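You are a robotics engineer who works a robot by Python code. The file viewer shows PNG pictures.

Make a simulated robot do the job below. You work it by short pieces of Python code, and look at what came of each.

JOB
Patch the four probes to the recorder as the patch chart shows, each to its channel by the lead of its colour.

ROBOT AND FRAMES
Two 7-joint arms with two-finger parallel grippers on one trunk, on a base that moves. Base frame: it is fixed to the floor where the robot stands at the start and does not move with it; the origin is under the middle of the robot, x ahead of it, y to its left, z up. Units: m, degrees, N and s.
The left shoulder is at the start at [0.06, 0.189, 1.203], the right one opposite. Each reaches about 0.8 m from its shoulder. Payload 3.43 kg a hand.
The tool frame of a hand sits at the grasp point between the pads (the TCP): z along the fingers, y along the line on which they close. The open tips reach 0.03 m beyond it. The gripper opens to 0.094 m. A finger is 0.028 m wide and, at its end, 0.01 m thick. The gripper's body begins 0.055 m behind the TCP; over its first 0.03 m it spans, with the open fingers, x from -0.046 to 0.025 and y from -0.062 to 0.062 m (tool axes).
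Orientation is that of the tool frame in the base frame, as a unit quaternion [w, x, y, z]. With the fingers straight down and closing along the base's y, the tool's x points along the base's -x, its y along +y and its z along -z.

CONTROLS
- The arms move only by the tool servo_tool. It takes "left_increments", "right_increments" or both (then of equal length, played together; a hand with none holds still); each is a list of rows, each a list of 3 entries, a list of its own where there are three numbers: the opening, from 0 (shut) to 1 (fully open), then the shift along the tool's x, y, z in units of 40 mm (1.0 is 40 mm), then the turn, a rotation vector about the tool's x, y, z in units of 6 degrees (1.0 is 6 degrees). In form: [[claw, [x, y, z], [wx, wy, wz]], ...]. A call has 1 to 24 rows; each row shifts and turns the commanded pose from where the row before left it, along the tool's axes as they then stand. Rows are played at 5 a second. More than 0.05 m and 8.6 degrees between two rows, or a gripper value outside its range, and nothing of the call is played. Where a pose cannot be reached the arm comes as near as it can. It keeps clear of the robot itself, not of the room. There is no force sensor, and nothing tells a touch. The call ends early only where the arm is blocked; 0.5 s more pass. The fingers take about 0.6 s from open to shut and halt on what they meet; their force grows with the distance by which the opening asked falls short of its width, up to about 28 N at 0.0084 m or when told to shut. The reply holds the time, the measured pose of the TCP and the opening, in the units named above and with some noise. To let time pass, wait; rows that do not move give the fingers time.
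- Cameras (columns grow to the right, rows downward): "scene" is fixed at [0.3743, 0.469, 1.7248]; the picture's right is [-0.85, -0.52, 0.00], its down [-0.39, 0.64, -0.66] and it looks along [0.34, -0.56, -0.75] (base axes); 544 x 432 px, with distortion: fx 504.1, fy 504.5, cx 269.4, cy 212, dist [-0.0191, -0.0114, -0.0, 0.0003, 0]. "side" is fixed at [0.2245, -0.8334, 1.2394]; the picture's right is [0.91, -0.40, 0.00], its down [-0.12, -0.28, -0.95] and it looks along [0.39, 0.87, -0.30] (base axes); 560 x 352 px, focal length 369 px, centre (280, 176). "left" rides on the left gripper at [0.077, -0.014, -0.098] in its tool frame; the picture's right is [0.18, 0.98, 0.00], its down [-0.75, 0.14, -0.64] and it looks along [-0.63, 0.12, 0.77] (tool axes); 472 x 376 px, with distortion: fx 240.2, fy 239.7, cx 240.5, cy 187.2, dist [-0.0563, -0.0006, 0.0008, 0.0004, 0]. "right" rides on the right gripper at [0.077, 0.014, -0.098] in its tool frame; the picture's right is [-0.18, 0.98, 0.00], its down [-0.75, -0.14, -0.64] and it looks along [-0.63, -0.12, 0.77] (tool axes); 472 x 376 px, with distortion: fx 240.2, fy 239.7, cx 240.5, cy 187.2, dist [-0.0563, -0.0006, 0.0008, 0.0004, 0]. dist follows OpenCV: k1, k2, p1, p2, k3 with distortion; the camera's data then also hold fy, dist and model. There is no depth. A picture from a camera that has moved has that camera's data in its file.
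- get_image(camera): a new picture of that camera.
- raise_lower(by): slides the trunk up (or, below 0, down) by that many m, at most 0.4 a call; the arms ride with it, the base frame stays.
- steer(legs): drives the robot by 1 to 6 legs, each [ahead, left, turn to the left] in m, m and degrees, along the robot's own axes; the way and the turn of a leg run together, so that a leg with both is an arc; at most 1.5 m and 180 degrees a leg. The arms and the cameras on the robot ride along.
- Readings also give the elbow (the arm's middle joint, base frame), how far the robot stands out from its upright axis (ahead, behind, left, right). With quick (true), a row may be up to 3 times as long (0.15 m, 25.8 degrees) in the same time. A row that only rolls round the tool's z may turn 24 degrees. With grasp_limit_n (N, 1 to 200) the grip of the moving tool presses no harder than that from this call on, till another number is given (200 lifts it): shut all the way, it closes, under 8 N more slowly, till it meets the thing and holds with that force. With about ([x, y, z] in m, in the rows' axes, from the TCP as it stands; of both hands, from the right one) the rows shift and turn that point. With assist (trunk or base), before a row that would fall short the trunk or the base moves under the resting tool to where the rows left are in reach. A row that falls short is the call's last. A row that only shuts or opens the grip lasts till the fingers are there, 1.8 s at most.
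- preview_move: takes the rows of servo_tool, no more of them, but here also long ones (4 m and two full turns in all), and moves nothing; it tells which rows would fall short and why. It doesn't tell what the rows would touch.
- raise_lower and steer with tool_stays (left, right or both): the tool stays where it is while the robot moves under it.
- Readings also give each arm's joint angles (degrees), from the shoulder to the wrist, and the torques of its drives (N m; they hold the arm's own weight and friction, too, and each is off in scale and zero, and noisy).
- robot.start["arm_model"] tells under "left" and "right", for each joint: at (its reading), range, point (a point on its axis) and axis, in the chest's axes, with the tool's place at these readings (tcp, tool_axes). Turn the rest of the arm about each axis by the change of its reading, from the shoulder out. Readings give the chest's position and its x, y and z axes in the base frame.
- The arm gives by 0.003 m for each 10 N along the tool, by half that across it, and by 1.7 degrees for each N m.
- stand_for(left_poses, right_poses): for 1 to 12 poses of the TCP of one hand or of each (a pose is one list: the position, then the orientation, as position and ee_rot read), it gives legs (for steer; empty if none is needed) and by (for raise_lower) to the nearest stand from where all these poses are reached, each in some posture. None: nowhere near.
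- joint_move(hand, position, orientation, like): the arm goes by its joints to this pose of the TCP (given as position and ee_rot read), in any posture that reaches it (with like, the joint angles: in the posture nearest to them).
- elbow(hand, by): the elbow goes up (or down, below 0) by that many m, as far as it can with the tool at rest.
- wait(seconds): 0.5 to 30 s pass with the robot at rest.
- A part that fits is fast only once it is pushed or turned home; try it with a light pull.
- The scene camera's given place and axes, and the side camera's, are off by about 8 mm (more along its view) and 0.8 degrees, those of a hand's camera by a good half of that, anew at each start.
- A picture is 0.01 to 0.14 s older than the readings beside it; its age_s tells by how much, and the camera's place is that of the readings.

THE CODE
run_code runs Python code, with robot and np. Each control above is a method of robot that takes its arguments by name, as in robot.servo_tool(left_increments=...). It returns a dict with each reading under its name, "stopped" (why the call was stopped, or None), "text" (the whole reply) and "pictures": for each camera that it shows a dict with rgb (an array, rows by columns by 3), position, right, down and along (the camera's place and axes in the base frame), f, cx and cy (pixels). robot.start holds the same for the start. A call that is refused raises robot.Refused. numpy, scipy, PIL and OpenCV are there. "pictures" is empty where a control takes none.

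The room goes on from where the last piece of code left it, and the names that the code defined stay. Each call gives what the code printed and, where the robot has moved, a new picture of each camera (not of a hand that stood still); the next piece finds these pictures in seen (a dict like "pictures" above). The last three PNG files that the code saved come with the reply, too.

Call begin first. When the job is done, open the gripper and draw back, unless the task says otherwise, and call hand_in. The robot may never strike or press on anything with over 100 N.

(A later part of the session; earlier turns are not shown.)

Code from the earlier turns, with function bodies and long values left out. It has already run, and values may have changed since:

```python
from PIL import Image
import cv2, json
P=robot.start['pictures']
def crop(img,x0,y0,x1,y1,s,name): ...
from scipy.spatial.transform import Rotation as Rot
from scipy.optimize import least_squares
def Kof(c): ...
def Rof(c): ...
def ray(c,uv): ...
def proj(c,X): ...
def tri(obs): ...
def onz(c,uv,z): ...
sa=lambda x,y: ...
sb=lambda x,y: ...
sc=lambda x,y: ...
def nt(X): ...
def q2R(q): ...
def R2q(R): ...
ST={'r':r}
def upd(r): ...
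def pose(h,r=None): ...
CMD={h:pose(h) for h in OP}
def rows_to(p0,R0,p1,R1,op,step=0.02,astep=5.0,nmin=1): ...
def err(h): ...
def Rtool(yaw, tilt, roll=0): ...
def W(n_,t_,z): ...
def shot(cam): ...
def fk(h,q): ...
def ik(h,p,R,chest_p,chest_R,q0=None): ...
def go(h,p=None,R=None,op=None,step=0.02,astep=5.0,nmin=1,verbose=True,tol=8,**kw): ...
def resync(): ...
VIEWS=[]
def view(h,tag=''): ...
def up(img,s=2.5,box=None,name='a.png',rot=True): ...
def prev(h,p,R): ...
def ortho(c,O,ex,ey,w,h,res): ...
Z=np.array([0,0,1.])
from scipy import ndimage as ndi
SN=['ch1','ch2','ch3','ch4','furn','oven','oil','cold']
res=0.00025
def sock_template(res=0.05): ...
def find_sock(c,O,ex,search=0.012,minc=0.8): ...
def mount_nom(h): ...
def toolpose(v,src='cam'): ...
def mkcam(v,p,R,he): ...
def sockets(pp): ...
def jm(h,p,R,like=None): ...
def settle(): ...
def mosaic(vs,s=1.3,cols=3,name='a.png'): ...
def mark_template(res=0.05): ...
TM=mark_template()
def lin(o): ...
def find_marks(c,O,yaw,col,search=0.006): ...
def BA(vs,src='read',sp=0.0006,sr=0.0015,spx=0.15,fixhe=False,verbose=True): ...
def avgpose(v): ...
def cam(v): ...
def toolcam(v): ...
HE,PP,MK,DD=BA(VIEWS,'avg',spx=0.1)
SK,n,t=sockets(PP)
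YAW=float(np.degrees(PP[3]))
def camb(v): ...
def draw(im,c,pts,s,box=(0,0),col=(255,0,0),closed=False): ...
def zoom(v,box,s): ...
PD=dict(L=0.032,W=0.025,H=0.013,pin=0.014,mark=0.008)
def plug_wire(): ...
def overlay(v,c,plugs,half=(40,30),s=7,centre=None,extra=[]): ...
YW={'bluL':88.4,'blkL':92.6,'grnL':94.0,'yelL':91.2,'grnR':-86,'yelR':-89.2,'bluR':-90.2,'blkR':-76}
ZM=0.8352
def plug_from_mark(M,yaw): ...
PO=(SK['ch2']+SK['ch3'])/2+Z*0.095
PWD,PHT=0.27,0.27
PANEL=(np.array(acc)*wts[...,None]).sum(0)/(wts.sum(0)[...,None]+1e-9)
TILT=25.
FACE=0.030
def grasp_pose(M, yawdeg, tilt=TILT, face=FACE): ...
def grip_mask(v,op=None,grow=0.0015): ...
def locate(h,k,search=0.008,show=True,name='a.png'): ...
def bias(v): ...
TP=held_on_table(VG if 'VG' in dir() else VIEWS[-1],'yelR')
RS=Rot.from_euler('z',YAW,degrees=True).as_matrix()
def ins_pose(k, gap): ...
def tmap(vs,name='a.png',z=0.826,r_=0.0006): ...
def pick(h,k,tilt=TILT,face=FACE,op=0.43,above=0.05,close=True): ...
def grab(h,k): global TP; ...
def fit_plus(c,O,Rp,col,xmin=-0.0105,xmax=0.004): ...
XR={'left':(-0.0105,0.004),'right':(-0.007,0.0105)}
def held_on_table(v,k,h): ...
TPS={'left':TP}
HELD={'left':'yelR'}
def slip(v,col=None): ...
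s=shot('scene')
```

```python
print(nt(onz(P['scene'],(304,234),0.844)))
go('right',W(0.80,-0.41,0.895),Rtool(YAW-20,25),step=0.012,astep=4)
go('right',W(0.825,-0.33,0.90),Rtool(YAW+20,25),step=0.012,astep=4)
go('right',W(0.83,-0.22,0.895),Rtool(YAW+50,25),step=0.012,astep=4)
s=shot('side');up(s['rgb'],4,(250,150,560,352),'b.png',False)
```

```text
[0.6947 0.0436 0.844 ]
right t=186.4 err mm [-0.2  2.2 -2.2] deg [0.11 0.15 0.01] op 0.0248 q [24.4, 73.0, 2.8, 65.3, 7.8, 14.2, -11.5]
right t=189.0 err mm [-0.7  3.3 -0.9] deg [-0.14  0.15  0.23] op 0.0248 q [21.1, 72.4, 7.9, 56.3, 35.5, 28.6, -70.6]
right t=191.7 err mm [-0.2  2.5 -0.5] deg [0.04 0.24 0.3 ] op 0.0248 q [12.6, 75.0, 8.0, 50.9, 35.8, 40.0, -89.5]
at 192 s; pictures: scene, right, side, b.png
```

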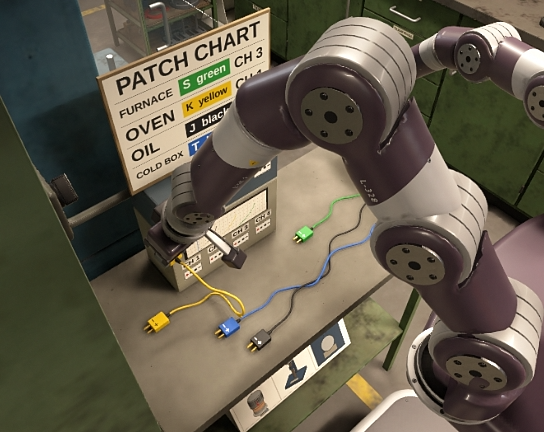

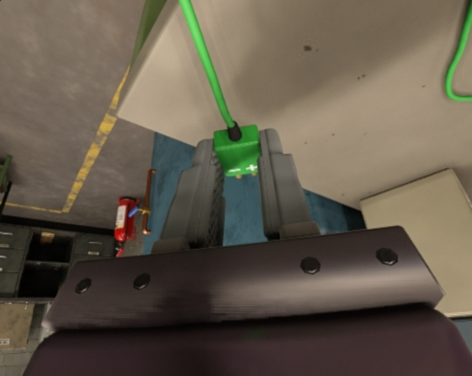

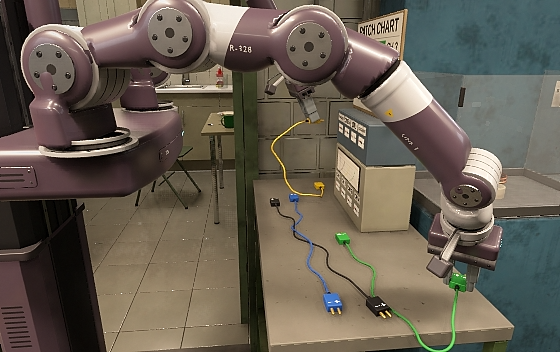

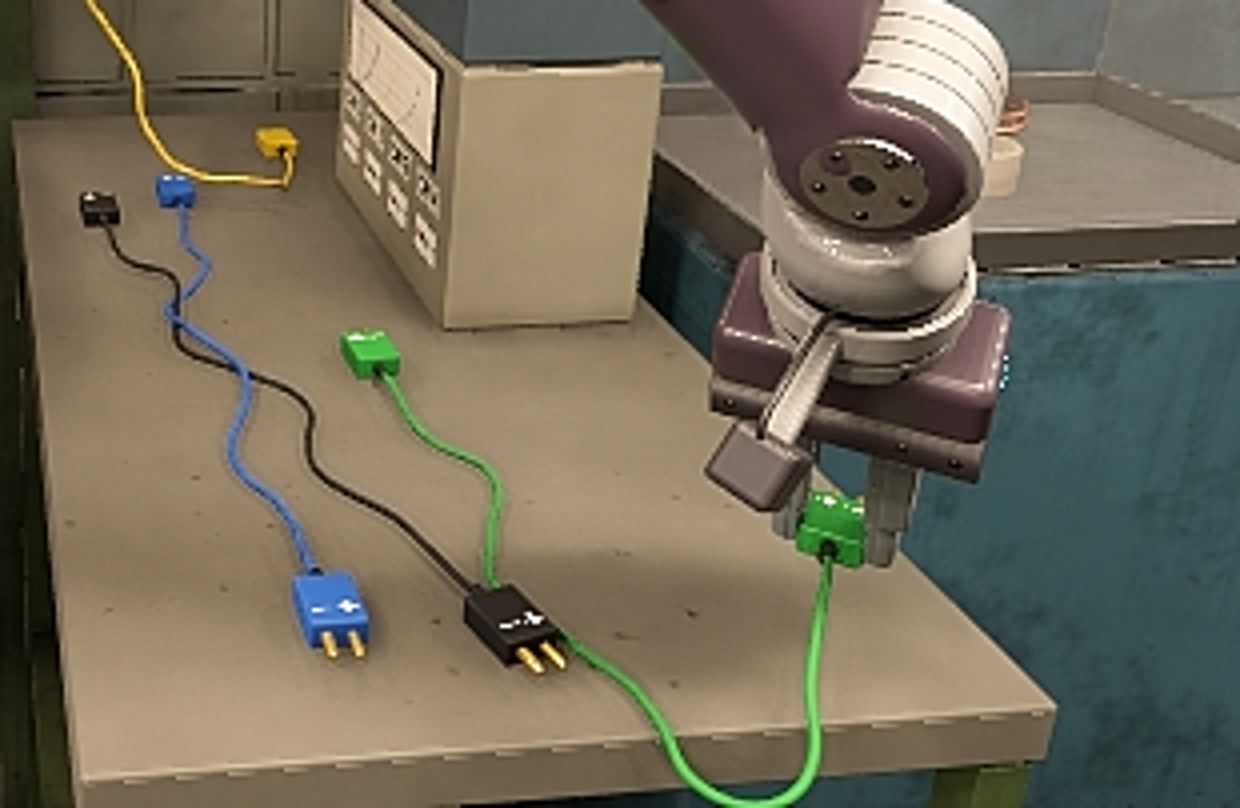

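```python
def put(h,k,M,yawdeg,op=0.40,lift=0.05):
    # set the held plug down with its marks at M
    TP=TPS[h];pp_,Rp_=plug_from_mark(np.r_[M[:2],ZM],np.radians(YAW+yawdeg));R=Rp_@TP[1].T;p=pp_-R@TP[0]
    go(h,p+Z*0.015,R,step=0.012,astep=4);settle();v=view(h);slip(v);b,bR=bias(v)
    go(h,p-b+Z*0.0006,bR.T@R,step=0.004,verbose=False);settle()
    go(h,op=op,nmin=3);MK[k]=np.r_[M[:2],ZM];YW[k]=yawdeg
    go(h,CMD[h][0]+Z*lift,step=0.008);settle();HELD.pop(h)
    return locate(h,k,search=0.012)
put('right','grnR',W(0.83,-0.11,ZM),55)
s=shot('side');up(s['rgb'],4,(250,150,560,352),'b.png',False)
```

```text
right t=193.9 err mm [-2.1  3.5 -2.1] deg [0.26 0.15 0.05] op 0.0248 q [3.2, 75.4, 7.7, 58.0, 42.5, 32.1, -93.4]
slip mm [-0.13 -0.13  0.  ] q 0.955 op 0.0248
right t=197.7 err mm [-1.   3.2 -0.5] deg [0.01 0.45 0.36] op 0.0386 q [3.3, 78.1, 6.9, 55.4, 41.4, 32.6, -92.8]
right t=199.6 err mm [-1.1  1.9 -0.7] deg [-0.04  0.31  0.22] op 0.0376 q [3.3, 70.0, 7.5, 61.2, 39.5, 34.0, -90.6]
grnR [ 0.8251 -0.107   0.8352] moved [-4.9  3.   0. ] yaw 89.1 q 0.98 scale 1.022
at 200 s; pictures: scene, right, side, a.png, b.png
```

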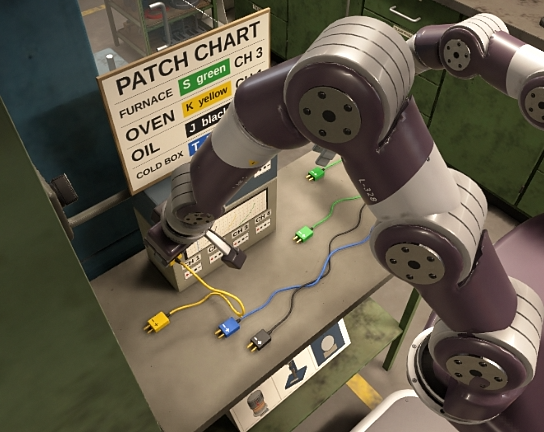

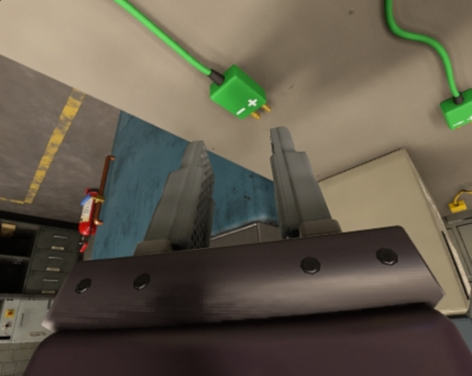

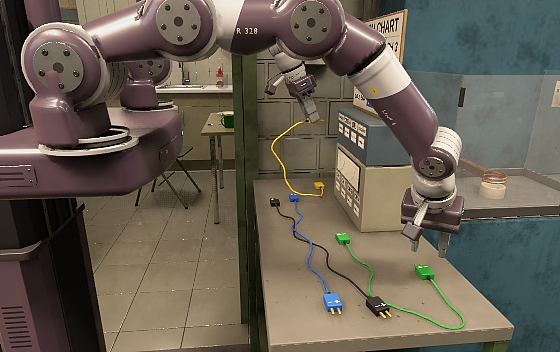

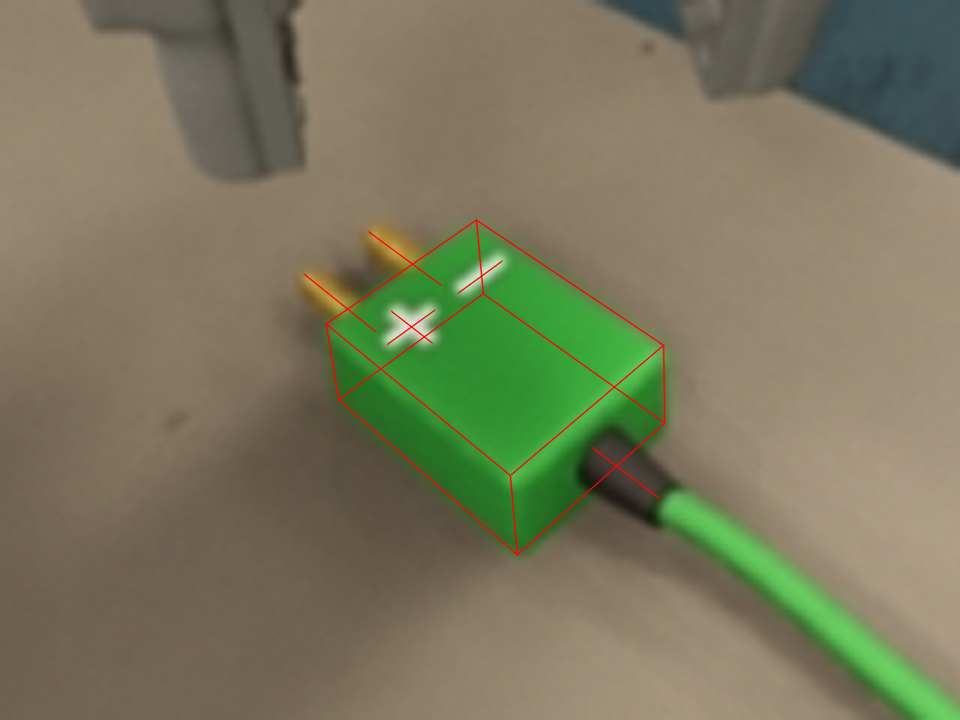

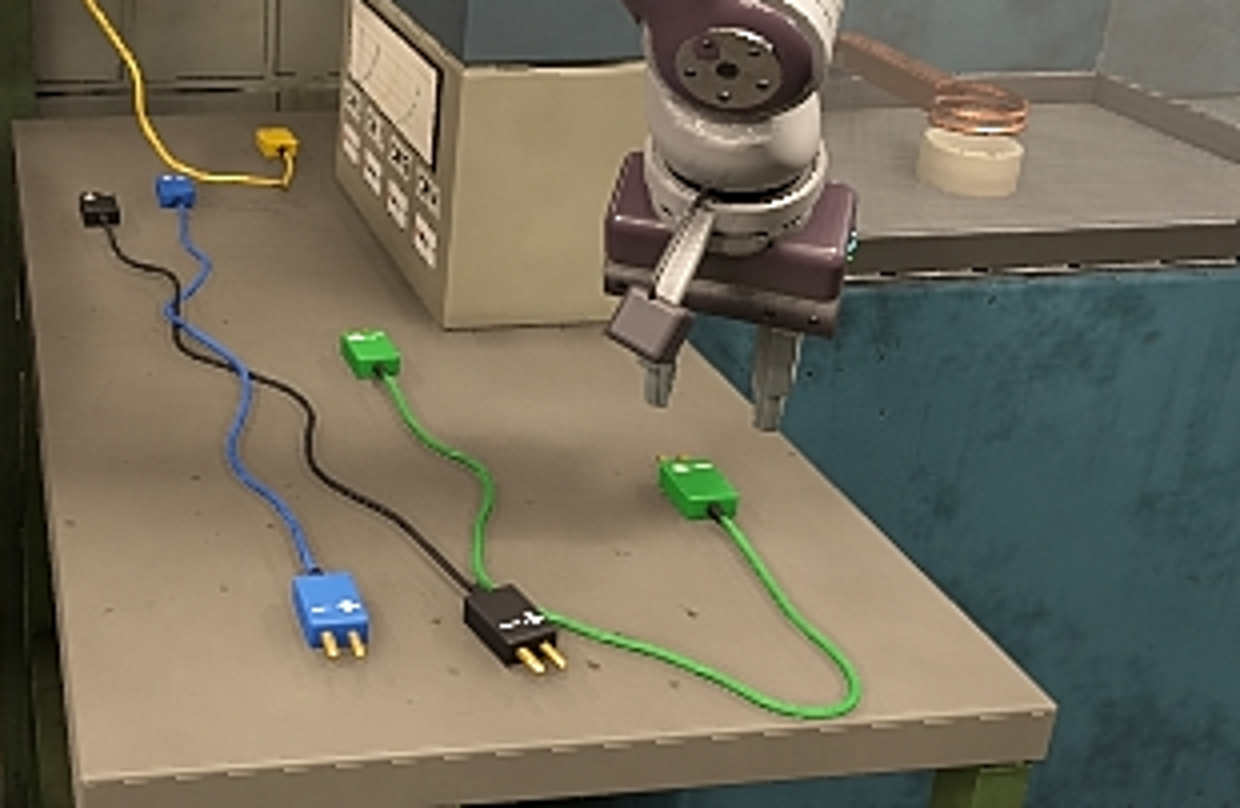

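```python
go('right',W(0.72,-0.12,0.98),Rtool(YAW+60,15),astep=6)
go('right',W(0.60,-0.05,0.98),Rtool(YAW+60,15),astep=6)
go('left',W(0.68,0.405,1.19),Rtool(YAW,40),step=0.012,astep=3)
r=upd(robot.steer(legs=[[0,0.08,0]],tool_stays='left'));resync();print(r['text'])
```

```text
right t=202.0 err mm [-1.9  2.2 -0.8] deg [0.06 0.25 0.01] op 0.0376 q [-0.5, 44.4, 13.9, 88.9, 28.2, 28.2, -84.0]
right t=204.4 err mm [-0.9  2.1  0.5] deg [0.   0.35 0.12] op 0.0376 q [-12.9, 22.7, 33.8, 105.4, 54.6, 13.5, -100.1]
left t=206.7 err mm [-0.2 -0.   0.2] deg [-0.25 -0.13 -0.18] op 0.025 q [33.5, 27.1, -16.5, 123.8, 64.9, 23.2, -89.7]
clock: 209.4
left_position: [0.7725, 0.1736, 1.1891]
left_ee_rot: [0.339, 0.147, 0.928, -0.055]
left_opening: 0.025
left_joint angles: [21.2, 21.0, -14.9, 131.5, 73.2, 14.2, -89.1]
left_joint torques: [0.15, -13.15, -6.5, -4.61, 0.25, -0.08, -0.03]
left_elbow: [0.4353, 0.2045, 1.5247]
right_position: [0.5788, -0.1551, 0.9794]
right_ee_rot: [0.119, -0.356, 0.926, 0.049]
right_opening: 0.0376
right_joint angles: [-12.8, 22.8, 33.7, 105.4, 54.5, 13.6, -100.0]
right_joint torques: [-0.93, -13.43, -7.38, -3.4, 0.17, 0.06, -0.12]
right_elbow: [0.4221, -0.1785, 1.4262]
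trunk travel left (down, up): [-0.793, 0.197]
robot x, y, heading: [0.2121, 0.0383, -18.1]
stands out: [0.519, 0.252, 0.352, 0.267]
chest position: [0.2149, 0.0365, 1.2205]
chest axes: [[0.9507, -0.31, -0.0014], [0.31, 0.9507, -0.0003], [0.0015, -0.0001, 1.0]]
at 209 s; pictures: scene, right, left, side
```

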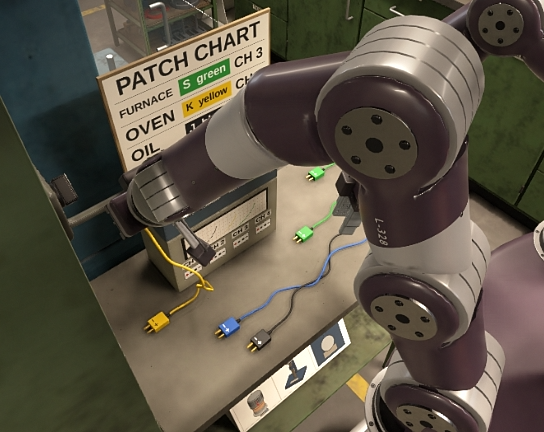

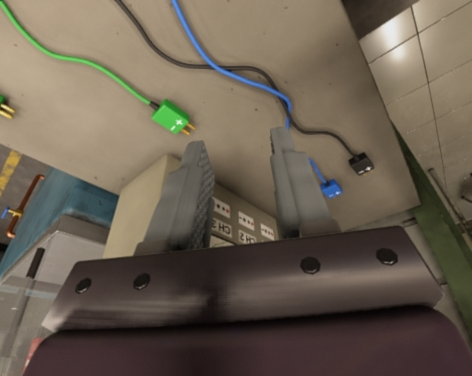

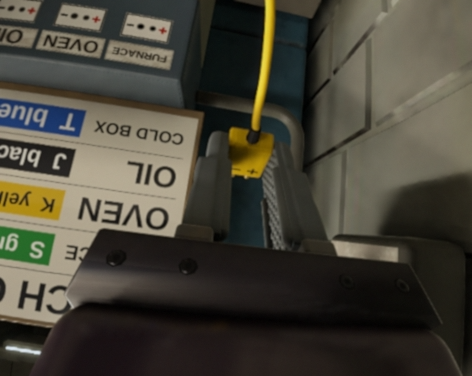

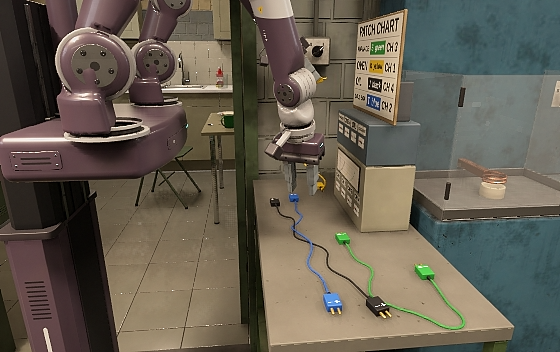

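```python
X,e=tri([(P['scene'],(62,186)),(P['side'],(317,51))]);print('switch',nt(X),e)
go('right',W(0.57,0.15,0.95),Rtool(YAW+85,22),op=0.43,astep=6)
v=pick('right','blkL')
```

```text
switch [0.7132 0.473  1.2642] [array([1.8, 4.4]), array([ 1.3, -1.5])]
right t=211.4 err mm [1.5 1.6 0.4] deg [-0.23 -0.13 -0.02] op 0.0408 q [-27.6, 22.1, 50.7, 86.2, 65.8, 20.0, -119.9]
right t=213.5 err mm [2.5 1.3 0.2] deg [-0.52  0.09 -0.04] op 0.0408 q [-40.7, 41.4, 42.7, 70.0, 63.0, 21.5, -110.7]
blkL [0.5626 0.2915 0.8352] moved [1.1 1.1 0. ] yaw 92.9 q 0.985 scale 1.014
blkL [0.562  0.2905 0.8352] moved [-0.6 -1.   0. ] yaw 92.4 q 0.965 scale 0.994
blkL [0.5621 0.2909 0.8352] moved [0.  0.4 0. ] yaw 92.6 q 0.976 scale 0.992
tool-goal [-0.5 -0.1  0.4] [ 0.29 -0.05  0.22]
right t=219.3 err mm [ 0.3 -0.  -0.1] deg [ 0.24 -0.12 -0.08] op 0.0249 q [-40.4, 49.2, 45.8, 61.9, 71.2, 20.9, -119.4]
plug in tool [-16.34   0.08  37.98] [ 179.93  -25.25 -180.  ] face ahead 31.0 tool z 0.8558 q 0.955
at 220 s; pictures: scene, right, side, a.png
```

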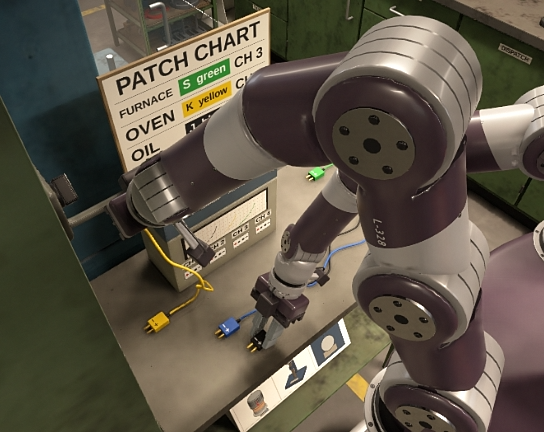

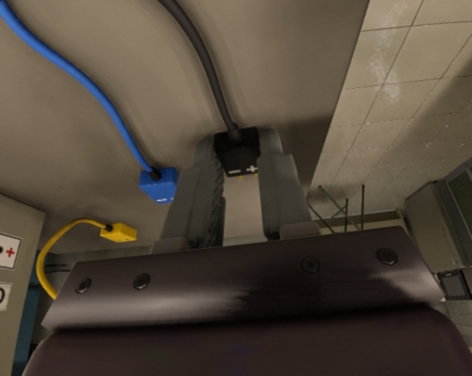

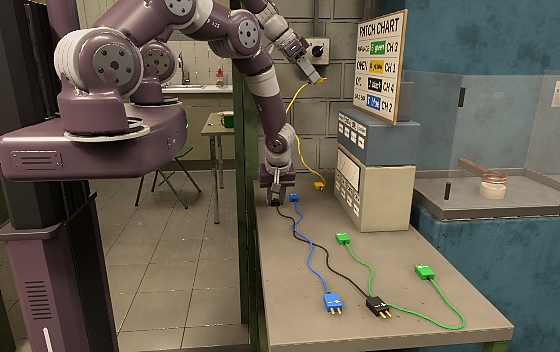

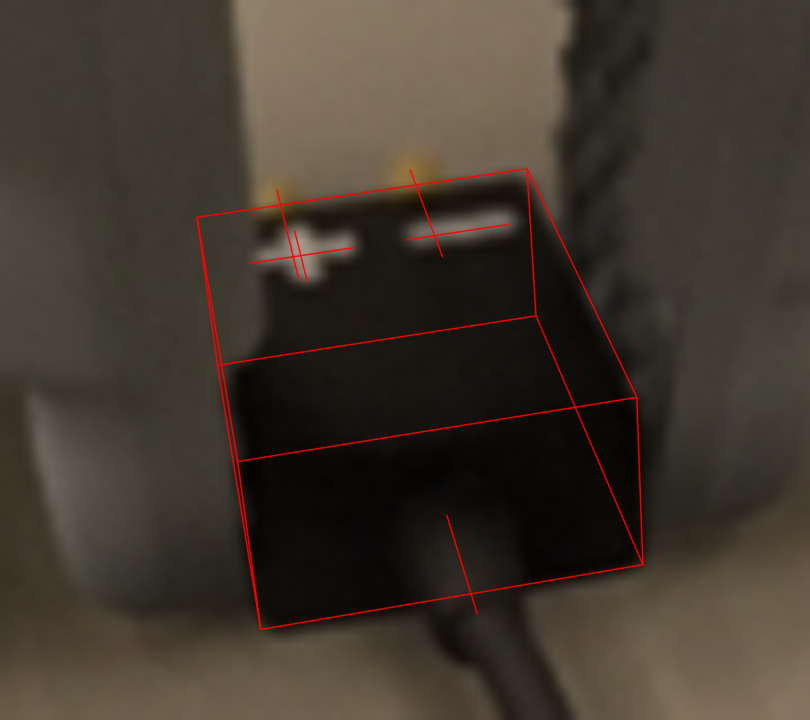

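```python
go('left',W(0.675,0.38,1.19),step=0.008)
def ins_pose(h,k,gap):
    TP=TPS[h];R=RS@TP[1].T;return SK[k]-n*gap-R@TP[0],R
RS=Rot.from_euler('z',YAW,degrees=True).as_matrix()
go('right',CMD['right'][0]+Z*0.04,step=0.008)
go('right',W(0.65,0.21,0.915),Rtool(YAW+50,25),step=0.012,astep=4)
p,R=ins_pose('right','ch4',0.045)
go('right',p+Z*0.008,R,step=0.012,astep=4);settle();v=view('right');slip(v)
up(v['rgb'],2.5)
s=shot('side');up(s['rgb'],4,(250,150,560,352),'b.png',False)
```

```text
left t=221.0 err mm [-0.3  0.   0.1] deg [-0.07 -0.03 -0.16] op 0.025 q [17.1, 18.8, -14.6, 134.3, 77.2, 11.3, -90.1]
right t=222.6 err mm [ 1.1 -0.   0.1] deg [ 0.24 -0.12 -0.08] op 0.0249 q [-40.3, 42.8, 43.8, 68.6, 66.9, 21.5, -114.9]
right t=225.3 err mm [ 0.9 -1.1 -0.7] deg [-0.08  0.11 -0.11] op 0.0249 q [-33.9, 41.1, 40.0, 73.5, 78.9, 6.8, -93.5]
right t=228.2 err mm [ 0.5 -0.7  0.1] deg [-0.08 -0.1   0.12] op 0.0249 q [-31.0, 33.2, 57.9, 62.8, 107.1, -13.3, -79.1]
slip mm [-1.8   0.27 -0.  ] q 0.97 op 0.0249
at 229 s; pictures: scene, right, left, side, a.png, b.png
```

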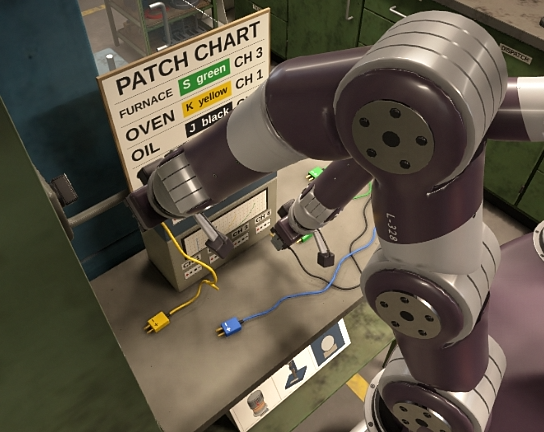

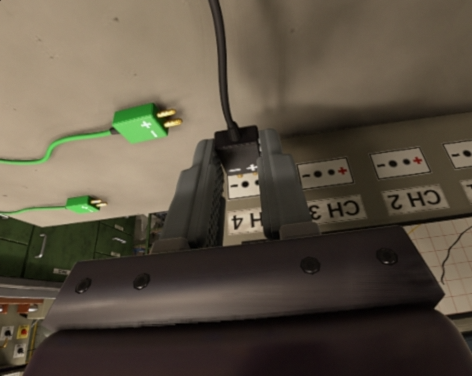

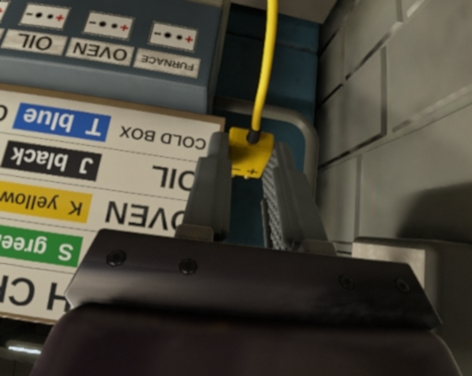

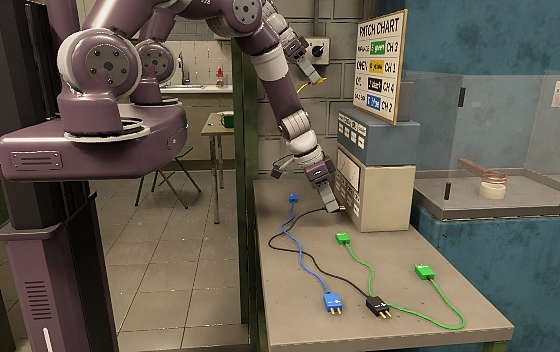

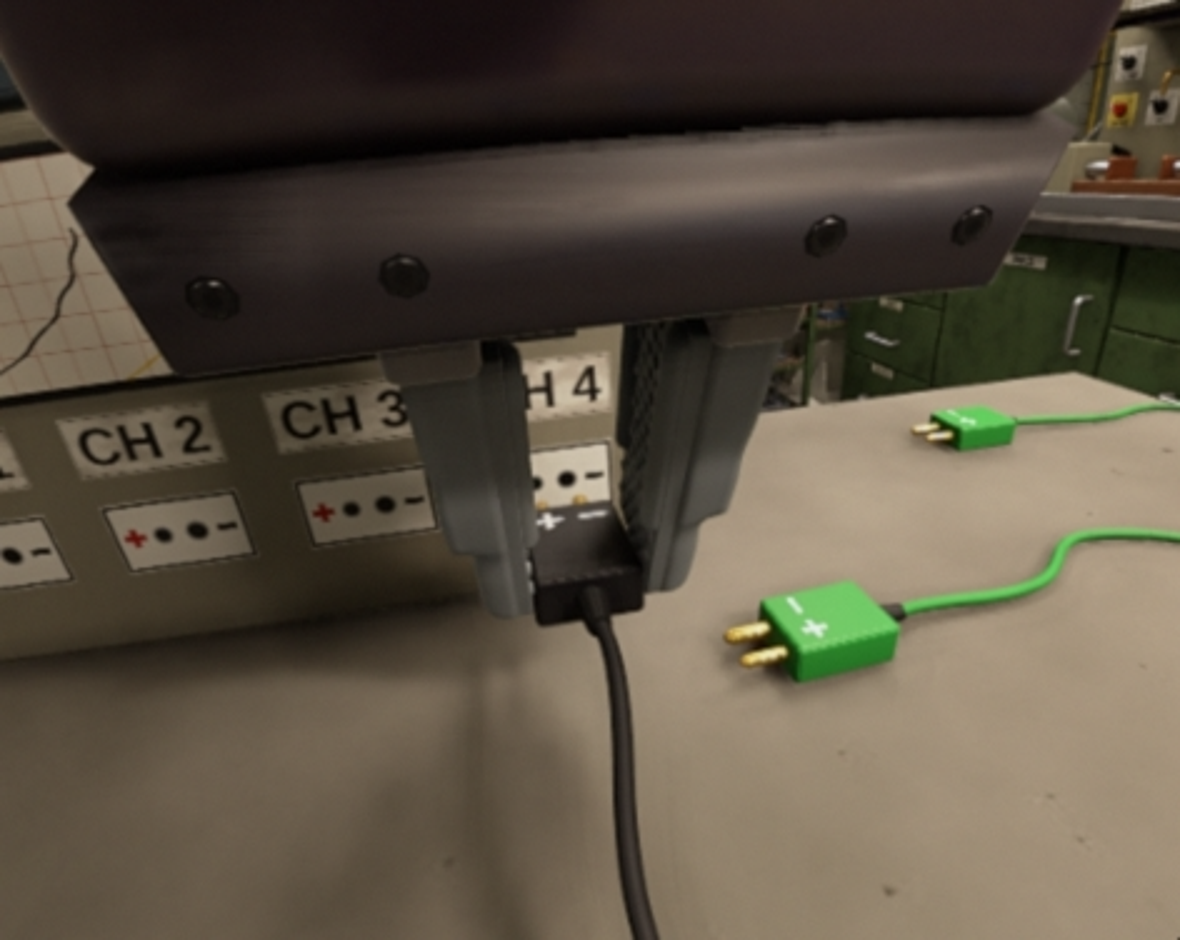

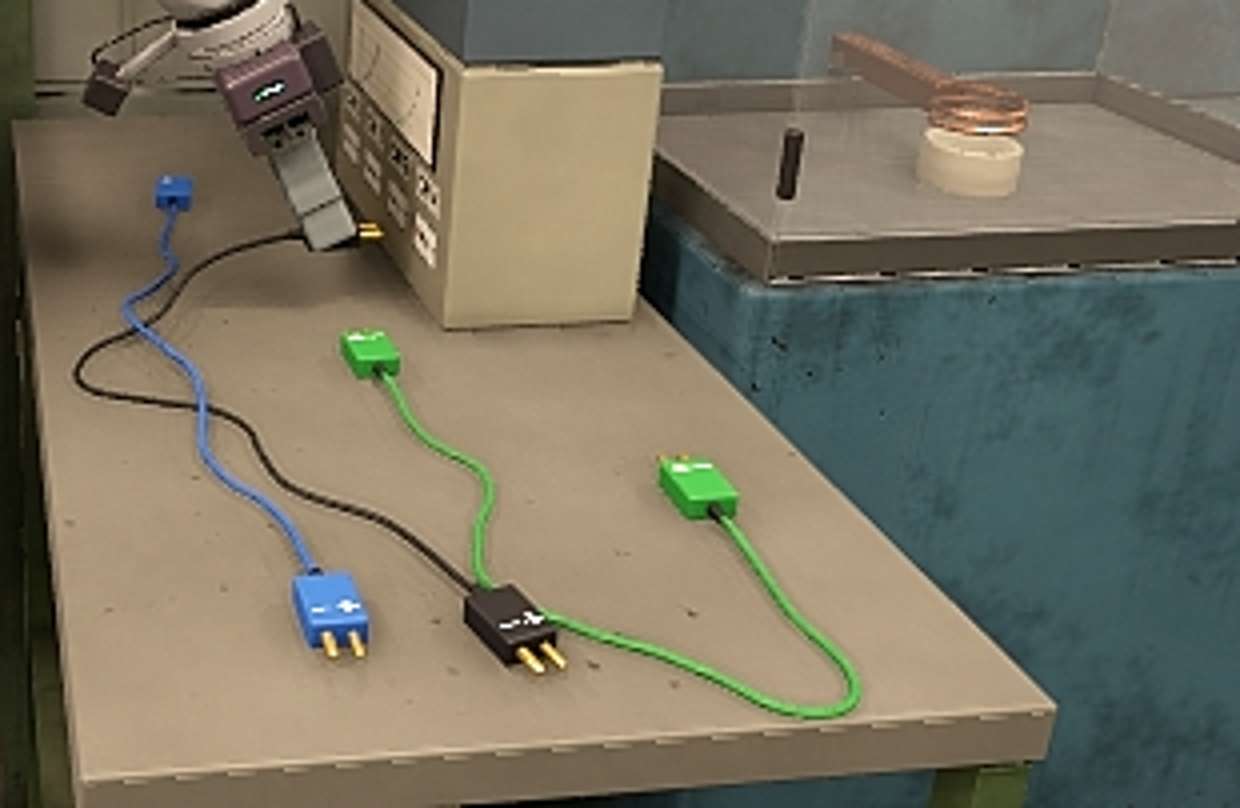

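```python
vg=[x for x in VIEWS if x['tag']=='held blkL'][-1]
def bright(v,g=0.6):
    w=dict(v);w['rgb']=(255*(np.asarray(v['rgb'])/255.)**g).astype(np.uint8);return w
Image.fromarray(np.hstack([overlay(bright(x),toolcam(x),[TPS['right']],(45,40),9) for x in (vg,v)])).save('a.png')
s=shot('side');up(s['rgb'],14,(305,170,375,230),'b.png',False)
```

```text
at 229 s; pictures: a.png, b.png
```

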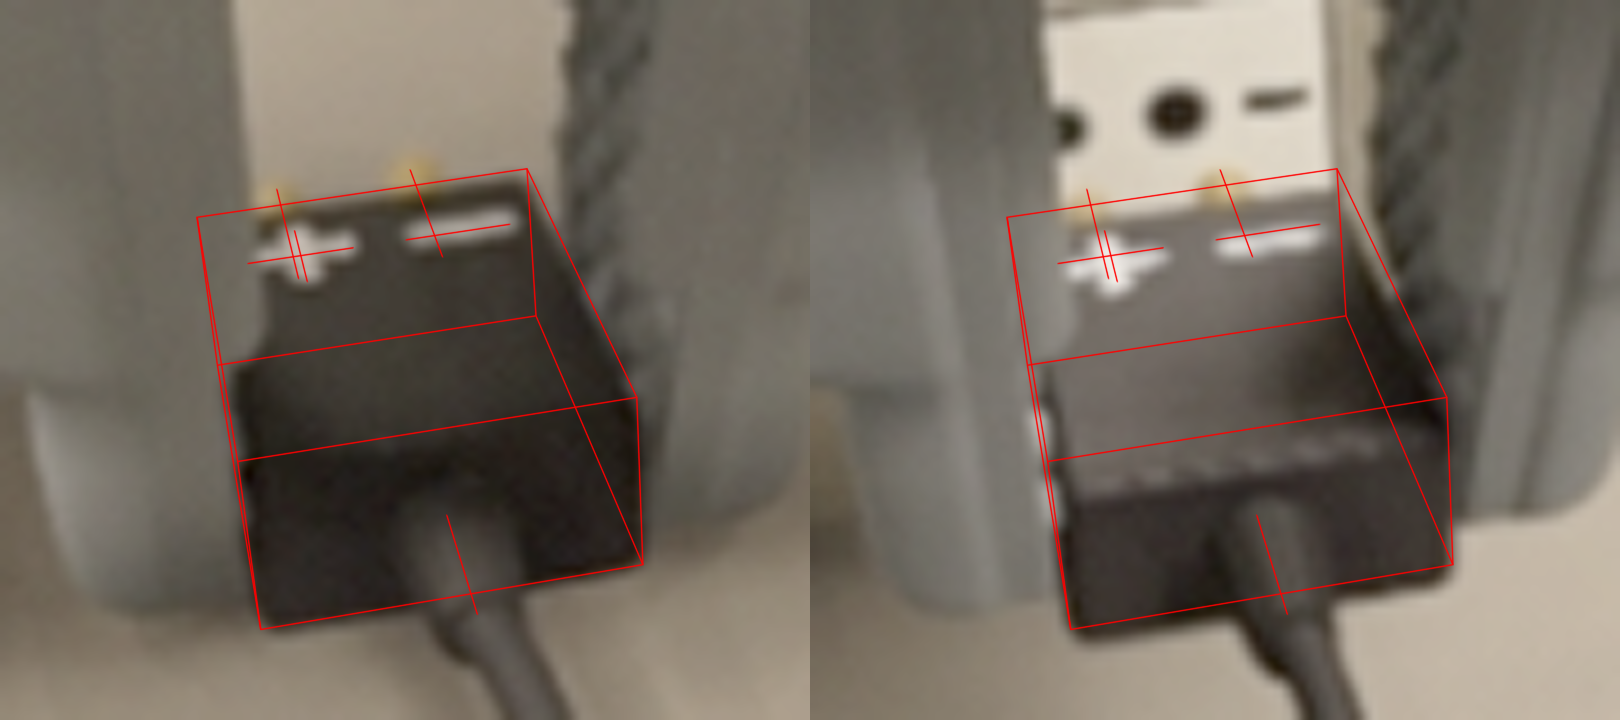

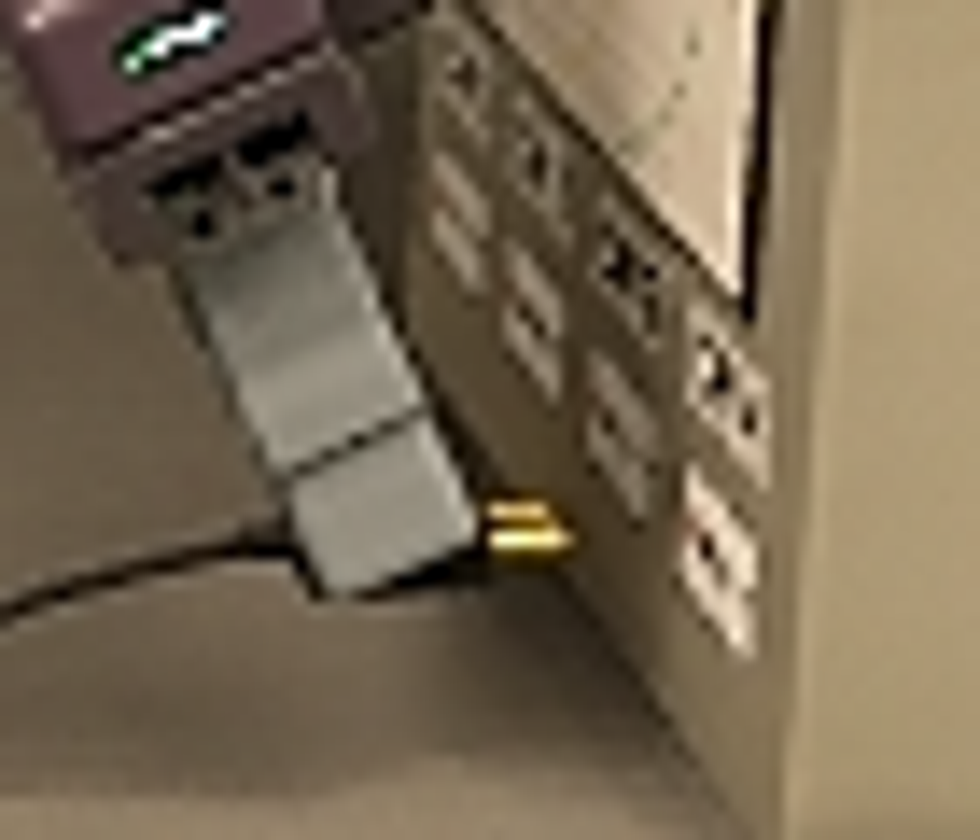

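```python
PL=lin(PANEL.clip(0,255))@np.array([.3,.59,.11],np.float32)
def panel_patch(O,w,h):
    x=(-(O-PO)@t+PWD/2)/res-0.5;y=(-(O-PO)@Z+PHT/2)/res-0.5
    return cv2.getRectSubPix(PL,(int(round(w/res)),int(round(h/res))),(float(x),float(y)))
LM={}
for k in SN[:4]:
    LM[k+'_a']=(SK[k]+Z*0.033+t*0.011,0.020,0.016);LM[k+'_b']=(SK[k]+Z*0.033-t*0.011,0.020,0.016)
for k in SN:
    LM[k+'_p']=(SK[k]+t*0.0102,0.017,0.012);LM[k+'_m']=(SK[k]-t*0.0102,0.017,0.012)
def pxy(x,y): return PO-t*(x*res-PWD/2)-Z*(y*res-PHT/2)
for i,(x,y) in enumerate([(130,466),(950,466),(130,715),(950,715)]): LM['win%d'%i]=(pxy(x,y),0.016,0.014)
def find_lm(c,mask,name,search=0.002):
    O,w,h=LM[name];T=panel_patch(O,w,h)
    if (O-c['position'])@c['along']<0.05: return None
    cm=dict(c);cm['rgb']=(1-mask).astype(np.float32)
    d=O-c['position']
    if d@c['along']/np.linalg.norm(d)<0.62: return None
    if ortho(cm,O,-t,-Z,w,h,0.001).min()<0.9: return None
    m=int(search/res)
    xs=(np.arange(T.shape[1]+2*m)-(T.shape[1]+2*m-1)/2)*res;ys=(np.arange(T.shape[0]+2*m)-(T.shape[0]+2*m-1)/2)*res
    uv=proj(c,(O+xs[None,:,None]*-t+ys[:,None,None]*-Z).reshape(-1,3)).reshape(len(ys),len(xs),2).astype(np.float32)
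    o=lin(cv2.remap(np.asarray(c['rgb']),uv[...,0],uv[...,1],cv2.INTER_CUBIC))@np.array([.3,.59,.11],np.float32)
    cc=cv2.matchTemplate(o,T,cv2.TM_CCOEFF_NORMED);_,mx,_,(x,y)=cv2.minMaxLoc(cc)
    if mx<0.88 or x in (0,2*m) or y in (0,2*m): return None
    dx=0.5*(cc[y,x-1]-cc[y,x+1])/(cc[y,x-1]-2*cc[y,x]+cc[y,x+1]);dy=0.5*(cc[y-1,x]-cc[y+1,x])/(cc[y-1,x]-2*cc[y,x]+cc[y+1,x])
    return proj(c,O-t*(x+dx-m)*res-Z*(y+dy-m)*res)[0],mx
def plug_mask(c,p,R,m):
    pts=p+np.array([[x,y,z] for x in (0.0,-0.036) for y in (-.0135,.0135) for z in (-.0075,.0075)]+[[0.016,y,z] for y in (-.009,.009) for z in(-.003,.003)])@R.T
    cv2.fillConvexPoly(m,cv2.convexHull(np.round(proj(c,pts)).astype(np.int32)),1)
PLUGGED={}
def refine(v,verbose=True,search=0.003):
    h=v['h'];p0,R0=avgpose(v);c=cam(v);mask=grip_mask(v,grow=0.001)
    if h in HELD: plug_mask(toolcam(v),*TPS[h],mask)
    obs={}
    for name in LM:
        if name[-2:] in('_p','_m') and name[:-2] in PLUGGED: continue
        f=find_lm(c,mask,name,search)
        if f is not None: obs[name]=f[0]
    if not obs: print('no landmarks');v['pb'],v['Rb']=p0,R0;return p0,R0
    X=np.array([LM[k][0] for k in obs]);U=np.array(list(obs.values()))
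    def f(d): return np.r_[(proj(mkcam(v,p0+d[:3],Rot.from_rotvec(d[3:]).as_matrix()@R0,HE[h]),X)-U).ravel()/0.15,d[:3]/0.0006,d[3:]/0.0015]
    s=least_squares(f,np.zeros(6),x_scale=0.001,loss='soft_l1',f_scale=1.5)
    v['pb'],v['Rb']=p0+s.x[:3],Rot.from_rotvec(s.x[3:]).as_matrix()@R0
    if verbose: print(' lm',len(obs),'rms px %.2f'%(np.sqrt(np.mean(s.fun[:-6]**2))*0.15),'corr',np.round(nt(s.x[:3])*1000,1),end=' ')
    return v['pb'],v['Rb']
def plug_err(h,k,show=None):
    v=view(h,'ins '+k);p,R=refine(v);TP=TPS[h];pp_=p+R@TP[0];Rp_=R@TP[1]
    tip=pp_+Rp_[:,0]*PD['pin'];e=nt(pp_-SK[k]);et=nt(tip-SK[k]);a=np.degrees(Rot.from_matrix(RS.T@Rp_).as_rotvec())
    lag=nt(p-CMD[h][0])
    print('| face(n,t,z) mm',np.round(e*1000,1),'tip',np.round(et*1000,1),'ang',np.round(a,2),'lag',np.round(lag*1000,1))
    if show:
        c=camb(v);circ=[[SK[k]+t*(y+r_*np.cos(b))+Z*r_*np.sin(b) for b in np.linspace(0,6.3,24)] for y,r_ in((0.0055,.0025),(-0.0055,.003))]
        Image.fromarray(overlay(bright(v,0.8),c,[(pp_,Rp_)],(60,45),8,extra=circ)).save(show)
    return v,pp_-SK[k],Rp_
def align(h,k,gap,iters=3,show=None,dz=0.0):
    for i in range(iters):
        v,e,Rp_=plug_err(h,k,show);TP=TPS[h]
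        e=e+n*gap-Z*dz;dR=RS@Rp_.T;ang=np.degrees(np.linalg.norm(Rot.from_matrix(dR).as_rotvec()))
        if abs(e@t)<0.0003 and abs(e@Z)<0.0003 and abs(e@n)<0.001 and ang<0.4: return v
        if i==iters-1: return v
        pc,Rc=CMD[h];Rn=dR@Rc;go(h,pc-e+Rc@TP[0]-Rn@TP[0],Rn,step=0.005,verbose=False,tol=10);settle()
    return v
def update_held(v,down=1.0):
    # move the plug model so that its marks match the picture; 'down' = share taken as a sink rather than a slide
    h=v['h'];TP=TPS[h];d=slip(v);M=TP[0]+TP[1]@(np.array([-PD['mark'],0,PD['markz']])+d)
    ry=TP[1].T@(M-toolcam(v)['position']);d2=d-down*ry*d[0]/ry[0]
    TPS[h]=(TP[0]+TP[1]@d2,TP[1]);print(' plug moved',np.round(d2*1000,2))
TP0=TPS['right'];update_held(v,0.85)
p,R=ins_pose('right','ch4',0.030);go('right',p,R,step=0.006);settle()
v=align('right','ch4',0.020,4,'a.png')
```

```text
slip mm [-1.8   0.27 -0.  ] q 0.97 op 0.0249
 plug moved [-0.27  0.11 -0.87]
right t=229.7 err mm [ 1.   1.2 -0.1] deg [-0.15  0.03 -0.02] op 0.0249 q [-30.0, 38.6, 52.2, 62.6, 108.9, -13.0, -81.9]
 lm 7 rms px 0.10 corr [-0.   0.  -0.1] | face(n,t,z) mm [-28.7   0.7   0.9] tip [-13.7   0.8   0.9] ang [-0.1  -0.    0.18] lag [1.3 0.7 0.9]
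 lm 6 rms px 0.08 corr [ 0.1 -0.2 -0.4] | face(n,t,z) mm [-20.2  -0.   -0.5] tip [-5.2  0.  -0.5] ang [-0.06  0.01  0.15] lag [1.1 0.6 0.4]
 lm 5 rms px 0.09 corr [-0.2 -0.5 -0.5] | face(n,t,z) mm [-19.8  -0.1  -0.5] tip [-4.8 -0.2 -0.6] ang [-0.14  0.05 -0.31] lag [ 1.3  0.7 -0.1]
 lm 6 rms px 0.09 corr [-0.1  0.5  0.2] | face(n,t,z) mm [-20.1   0.2   0.6] tip [-5.1  0.3  0.6] ang [ 0.22 -0.19  0.19] lag [1.1 0.7 0.3]
at 234 s; pictures: scene, right, side, a.png
```

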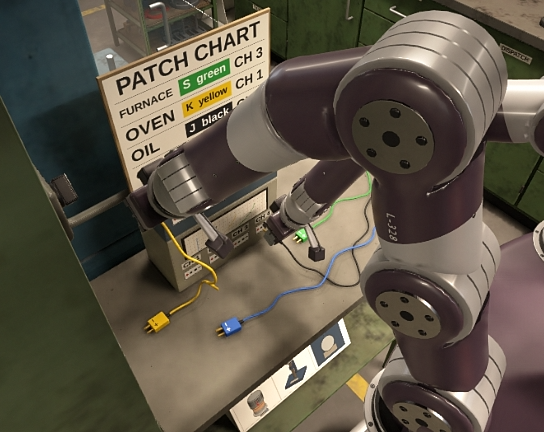

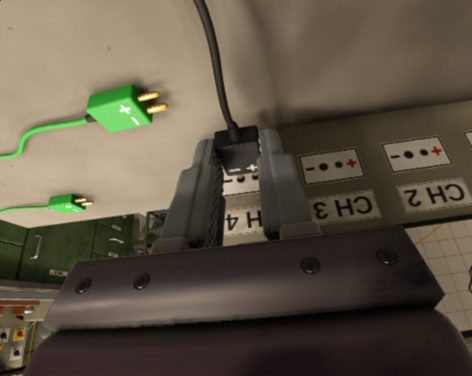

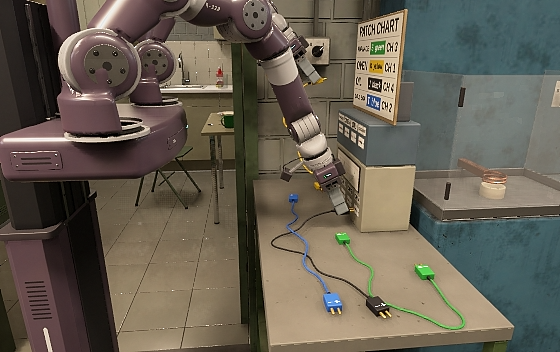

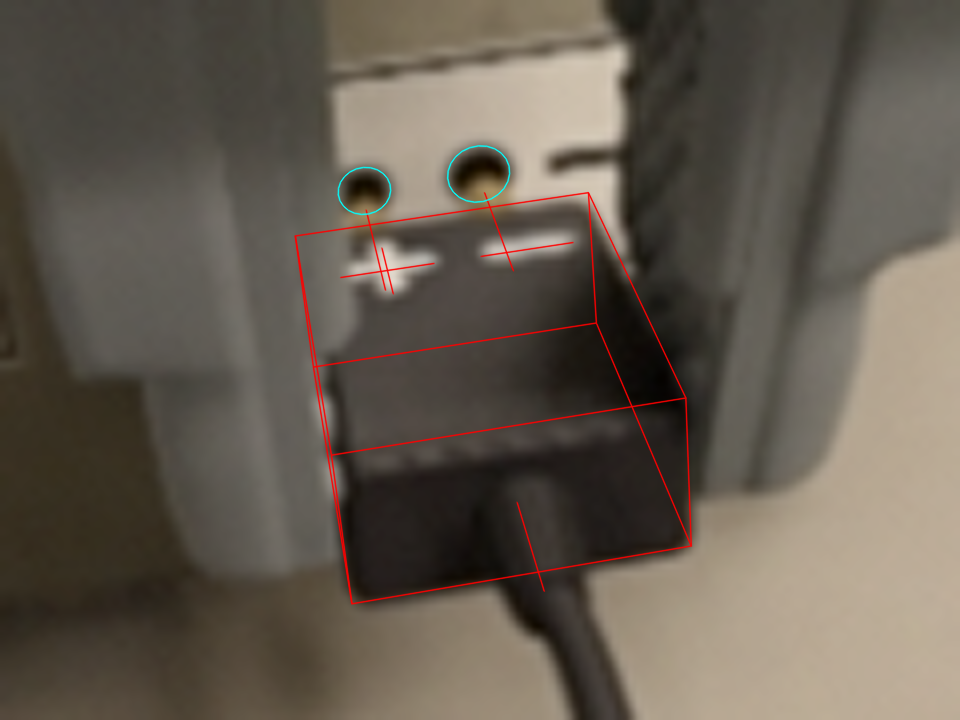

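```python
def feed(h,k,d,dz=0,dt=0,show='a.png'):
    go(h,CMD[h][0]+n*d+Z*dz+t*dt,step=0.002,verbose=False,tol=12);settle()
    v,e,Rp_=plug_err(h,k,show);s=slip(v);print('   torques',ST['r'][h+'_joint torques']);return v,e,s
feed('right','ch4',0.004,dz=-0.0004)
feed('right','ch4',0.003)
feed('right','ch4',0.003)
```

```text
lm 5 rms px 0.09 corr [-0.1  0.4  0.3] | face(n,t,z) mm [-16.6   0.2   0. ] tip [-1.6  0.3  0.1] ang [ 0.22 -0.19  0.18] lag [0.6 0.8 0.2]
slip mm [-0.01  0.01 -0.  ] q 0.972 op 0.0249
   torques [-1.07, -17.46, -8.55, -4.71, -0.01, -0.05, -0.06]
 lm 5 rms px 0.09 corr [-1.1 -0.3 -0.8] | face(n,t,z) mm [-13.    0.1   0.3] tip [2.  0.2 0.4] ang [ 0.2  -0.18  0.21] lag [1.2 0.6 0.5]
slip mm [-0.01  0.01  0.  ] q 0.972 op 0.0249
   torques [-0.98, -17.41, -8.95, -4.56, -0.07, -0.07, -0.09]
 lm 5 rms px 0.12 corr [ 0.4 -0.2 -0.6] | face(n,t,z) mm [-11.6  -0.2  -0. ] tip [ 3.4 -0.1 -0.1] ang [0.17 0.11 0.2 ] lag [-0.2  0.4  0.3]
slip mm [-0.01  0.01 -0.  ] q 0.97 op 0.0249
   torques [-0.1, -20.08, -10.88, -7.33, -0.32, -0.1, -0.01]
at 237 s; pictures: scene, right, side, a.png
```

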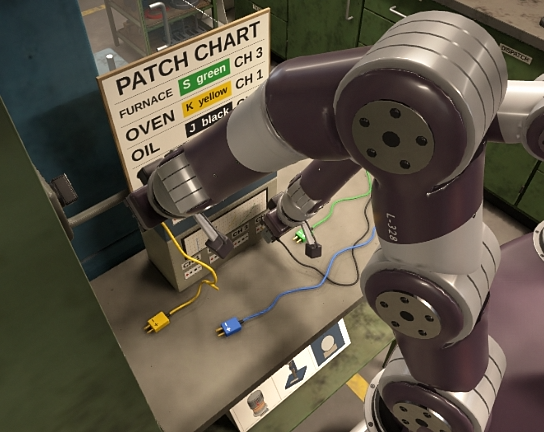

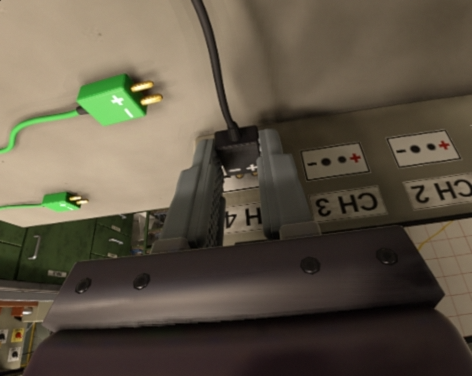

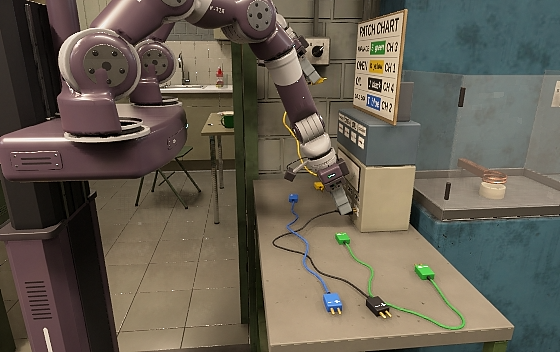

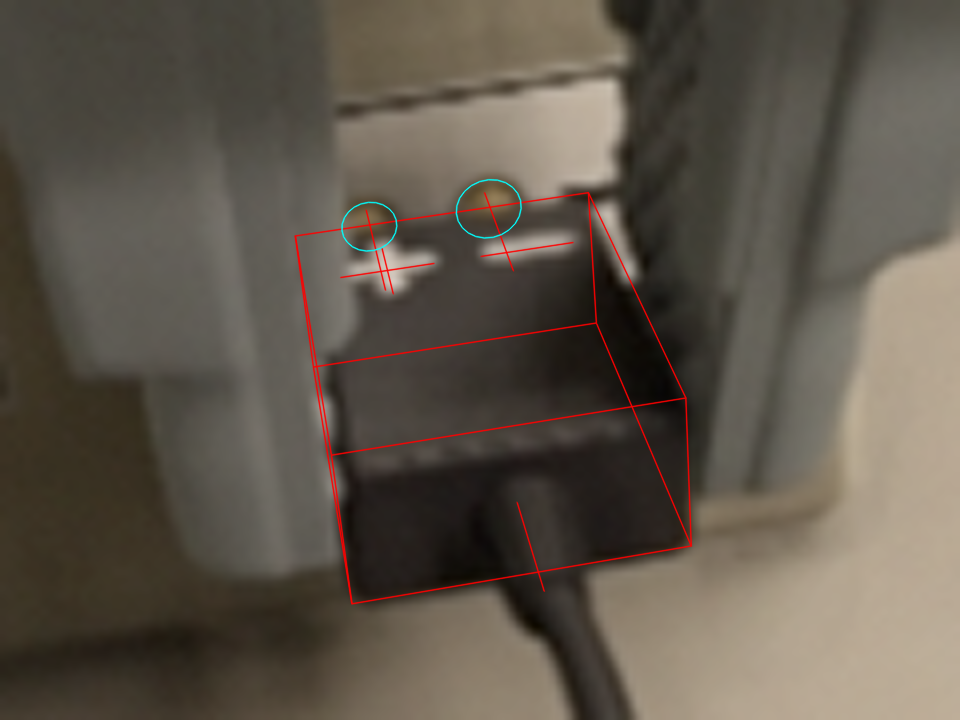

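```python
def force(h,tau0):
    r=ST['r'];q=np.array(r[h+'_joint angles']);cR=np.array(r['chest axes']).T;TP=TPS[h]
    def pt(q): a,B,_=fk(h,q);return cR@(a+B@TP[0])
    J=np.array([(pt(q+np.eye(7)[i]*0.1)-pt(q))/np.radians(0.1) for i in range(7)])
    F=np.linalg.lstsq(J[:4],(np.array(r[h+'_joint torques'])-tau0)[:4],rcond=None)[0];return np.array([F@n,F@t,F[2]])
TAU0=np.array([-1.03,-17.44,-8.75,-4.63,-0.04,-0.06,-0.07])
def feed(h,k,d,dz=0,dt=0,show='a.png'):
    go(h,CMD[h][0]+n*d+Z*dz+t*dt,step=0.002,verbose=False,tol=12);settle()
    v,e,Rp_=plug_err(h,k,show);s=slip(v);F=force(h,TAU0);print('   force n,t,z',np.round(F,1));return v,e,s,F
print(force('right',TAU0))
for i in range(4):
    v,e,s,F=feed('right','ch4',0.002)
    if F[0]>16 or np.linalg.norm(s)>0.001: break
```

```text
[4.7966 0.1001 1.6699]
 lm 5 rms px 0.11 corr [ 0.4 -0.7 -0.4] | face(n,t,z) mm [-9.9 -0.2 -0. ] tip [ 5.1 -0.1 -0.1] ang [0.16 0.18 0.17] lag [-0.5  0.4  0.3]
slip mm [-0.01 -0.   -0.  ] q 0.971 op 0.0249
   force n,t,z [ 5.5 -0.2  3.3]
 lm 6 rms px 0.10 corr [-0.1  0.8 -0.6] | face(n,t,z) mm [-7.  -0.1 -0.1] tip [ 8.  -0.  -0.1] ang [0.14 0.11 0.21] lag [0.3 0.5 0.2]
slip mm [-0.02  0.   -0.  ] q 0.966 op 0.0249
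   force n,t,z [ 3.3 -0.1  3.5]
 lm 5 rms px 0.11 corr [ 0.1 -0.1 -0.3] | face(n,t,z) mm [-6.5 -0.1 -0.1] tip [ 8.5 -0.1 -0.1] ang [0.06 0.13 0.16] lag [-1.1  0.5  0.2]
slip mm [-0.02 -0.    0.  ] q 0.964 op 0.0249
   force n,t,z [ 9.1  0.3 -0.1]
 lm 6 rms px 0.10 corr [ 0.3  0.4 -1. ] | face(n,t,z) mm [-5.1 -0.  -0.1] tip [ 9.9  0.  -0.2] ang [-0.    0.21  0.24] lag [-1.7  0.6  0.2]
slip mm [-0.02 -0.01 -0.  ] q 0.961 op 0.0249
   force n,t,z [11.   0.  -0.8]
at 241 s; pictures: scene, right, side, a.png
```

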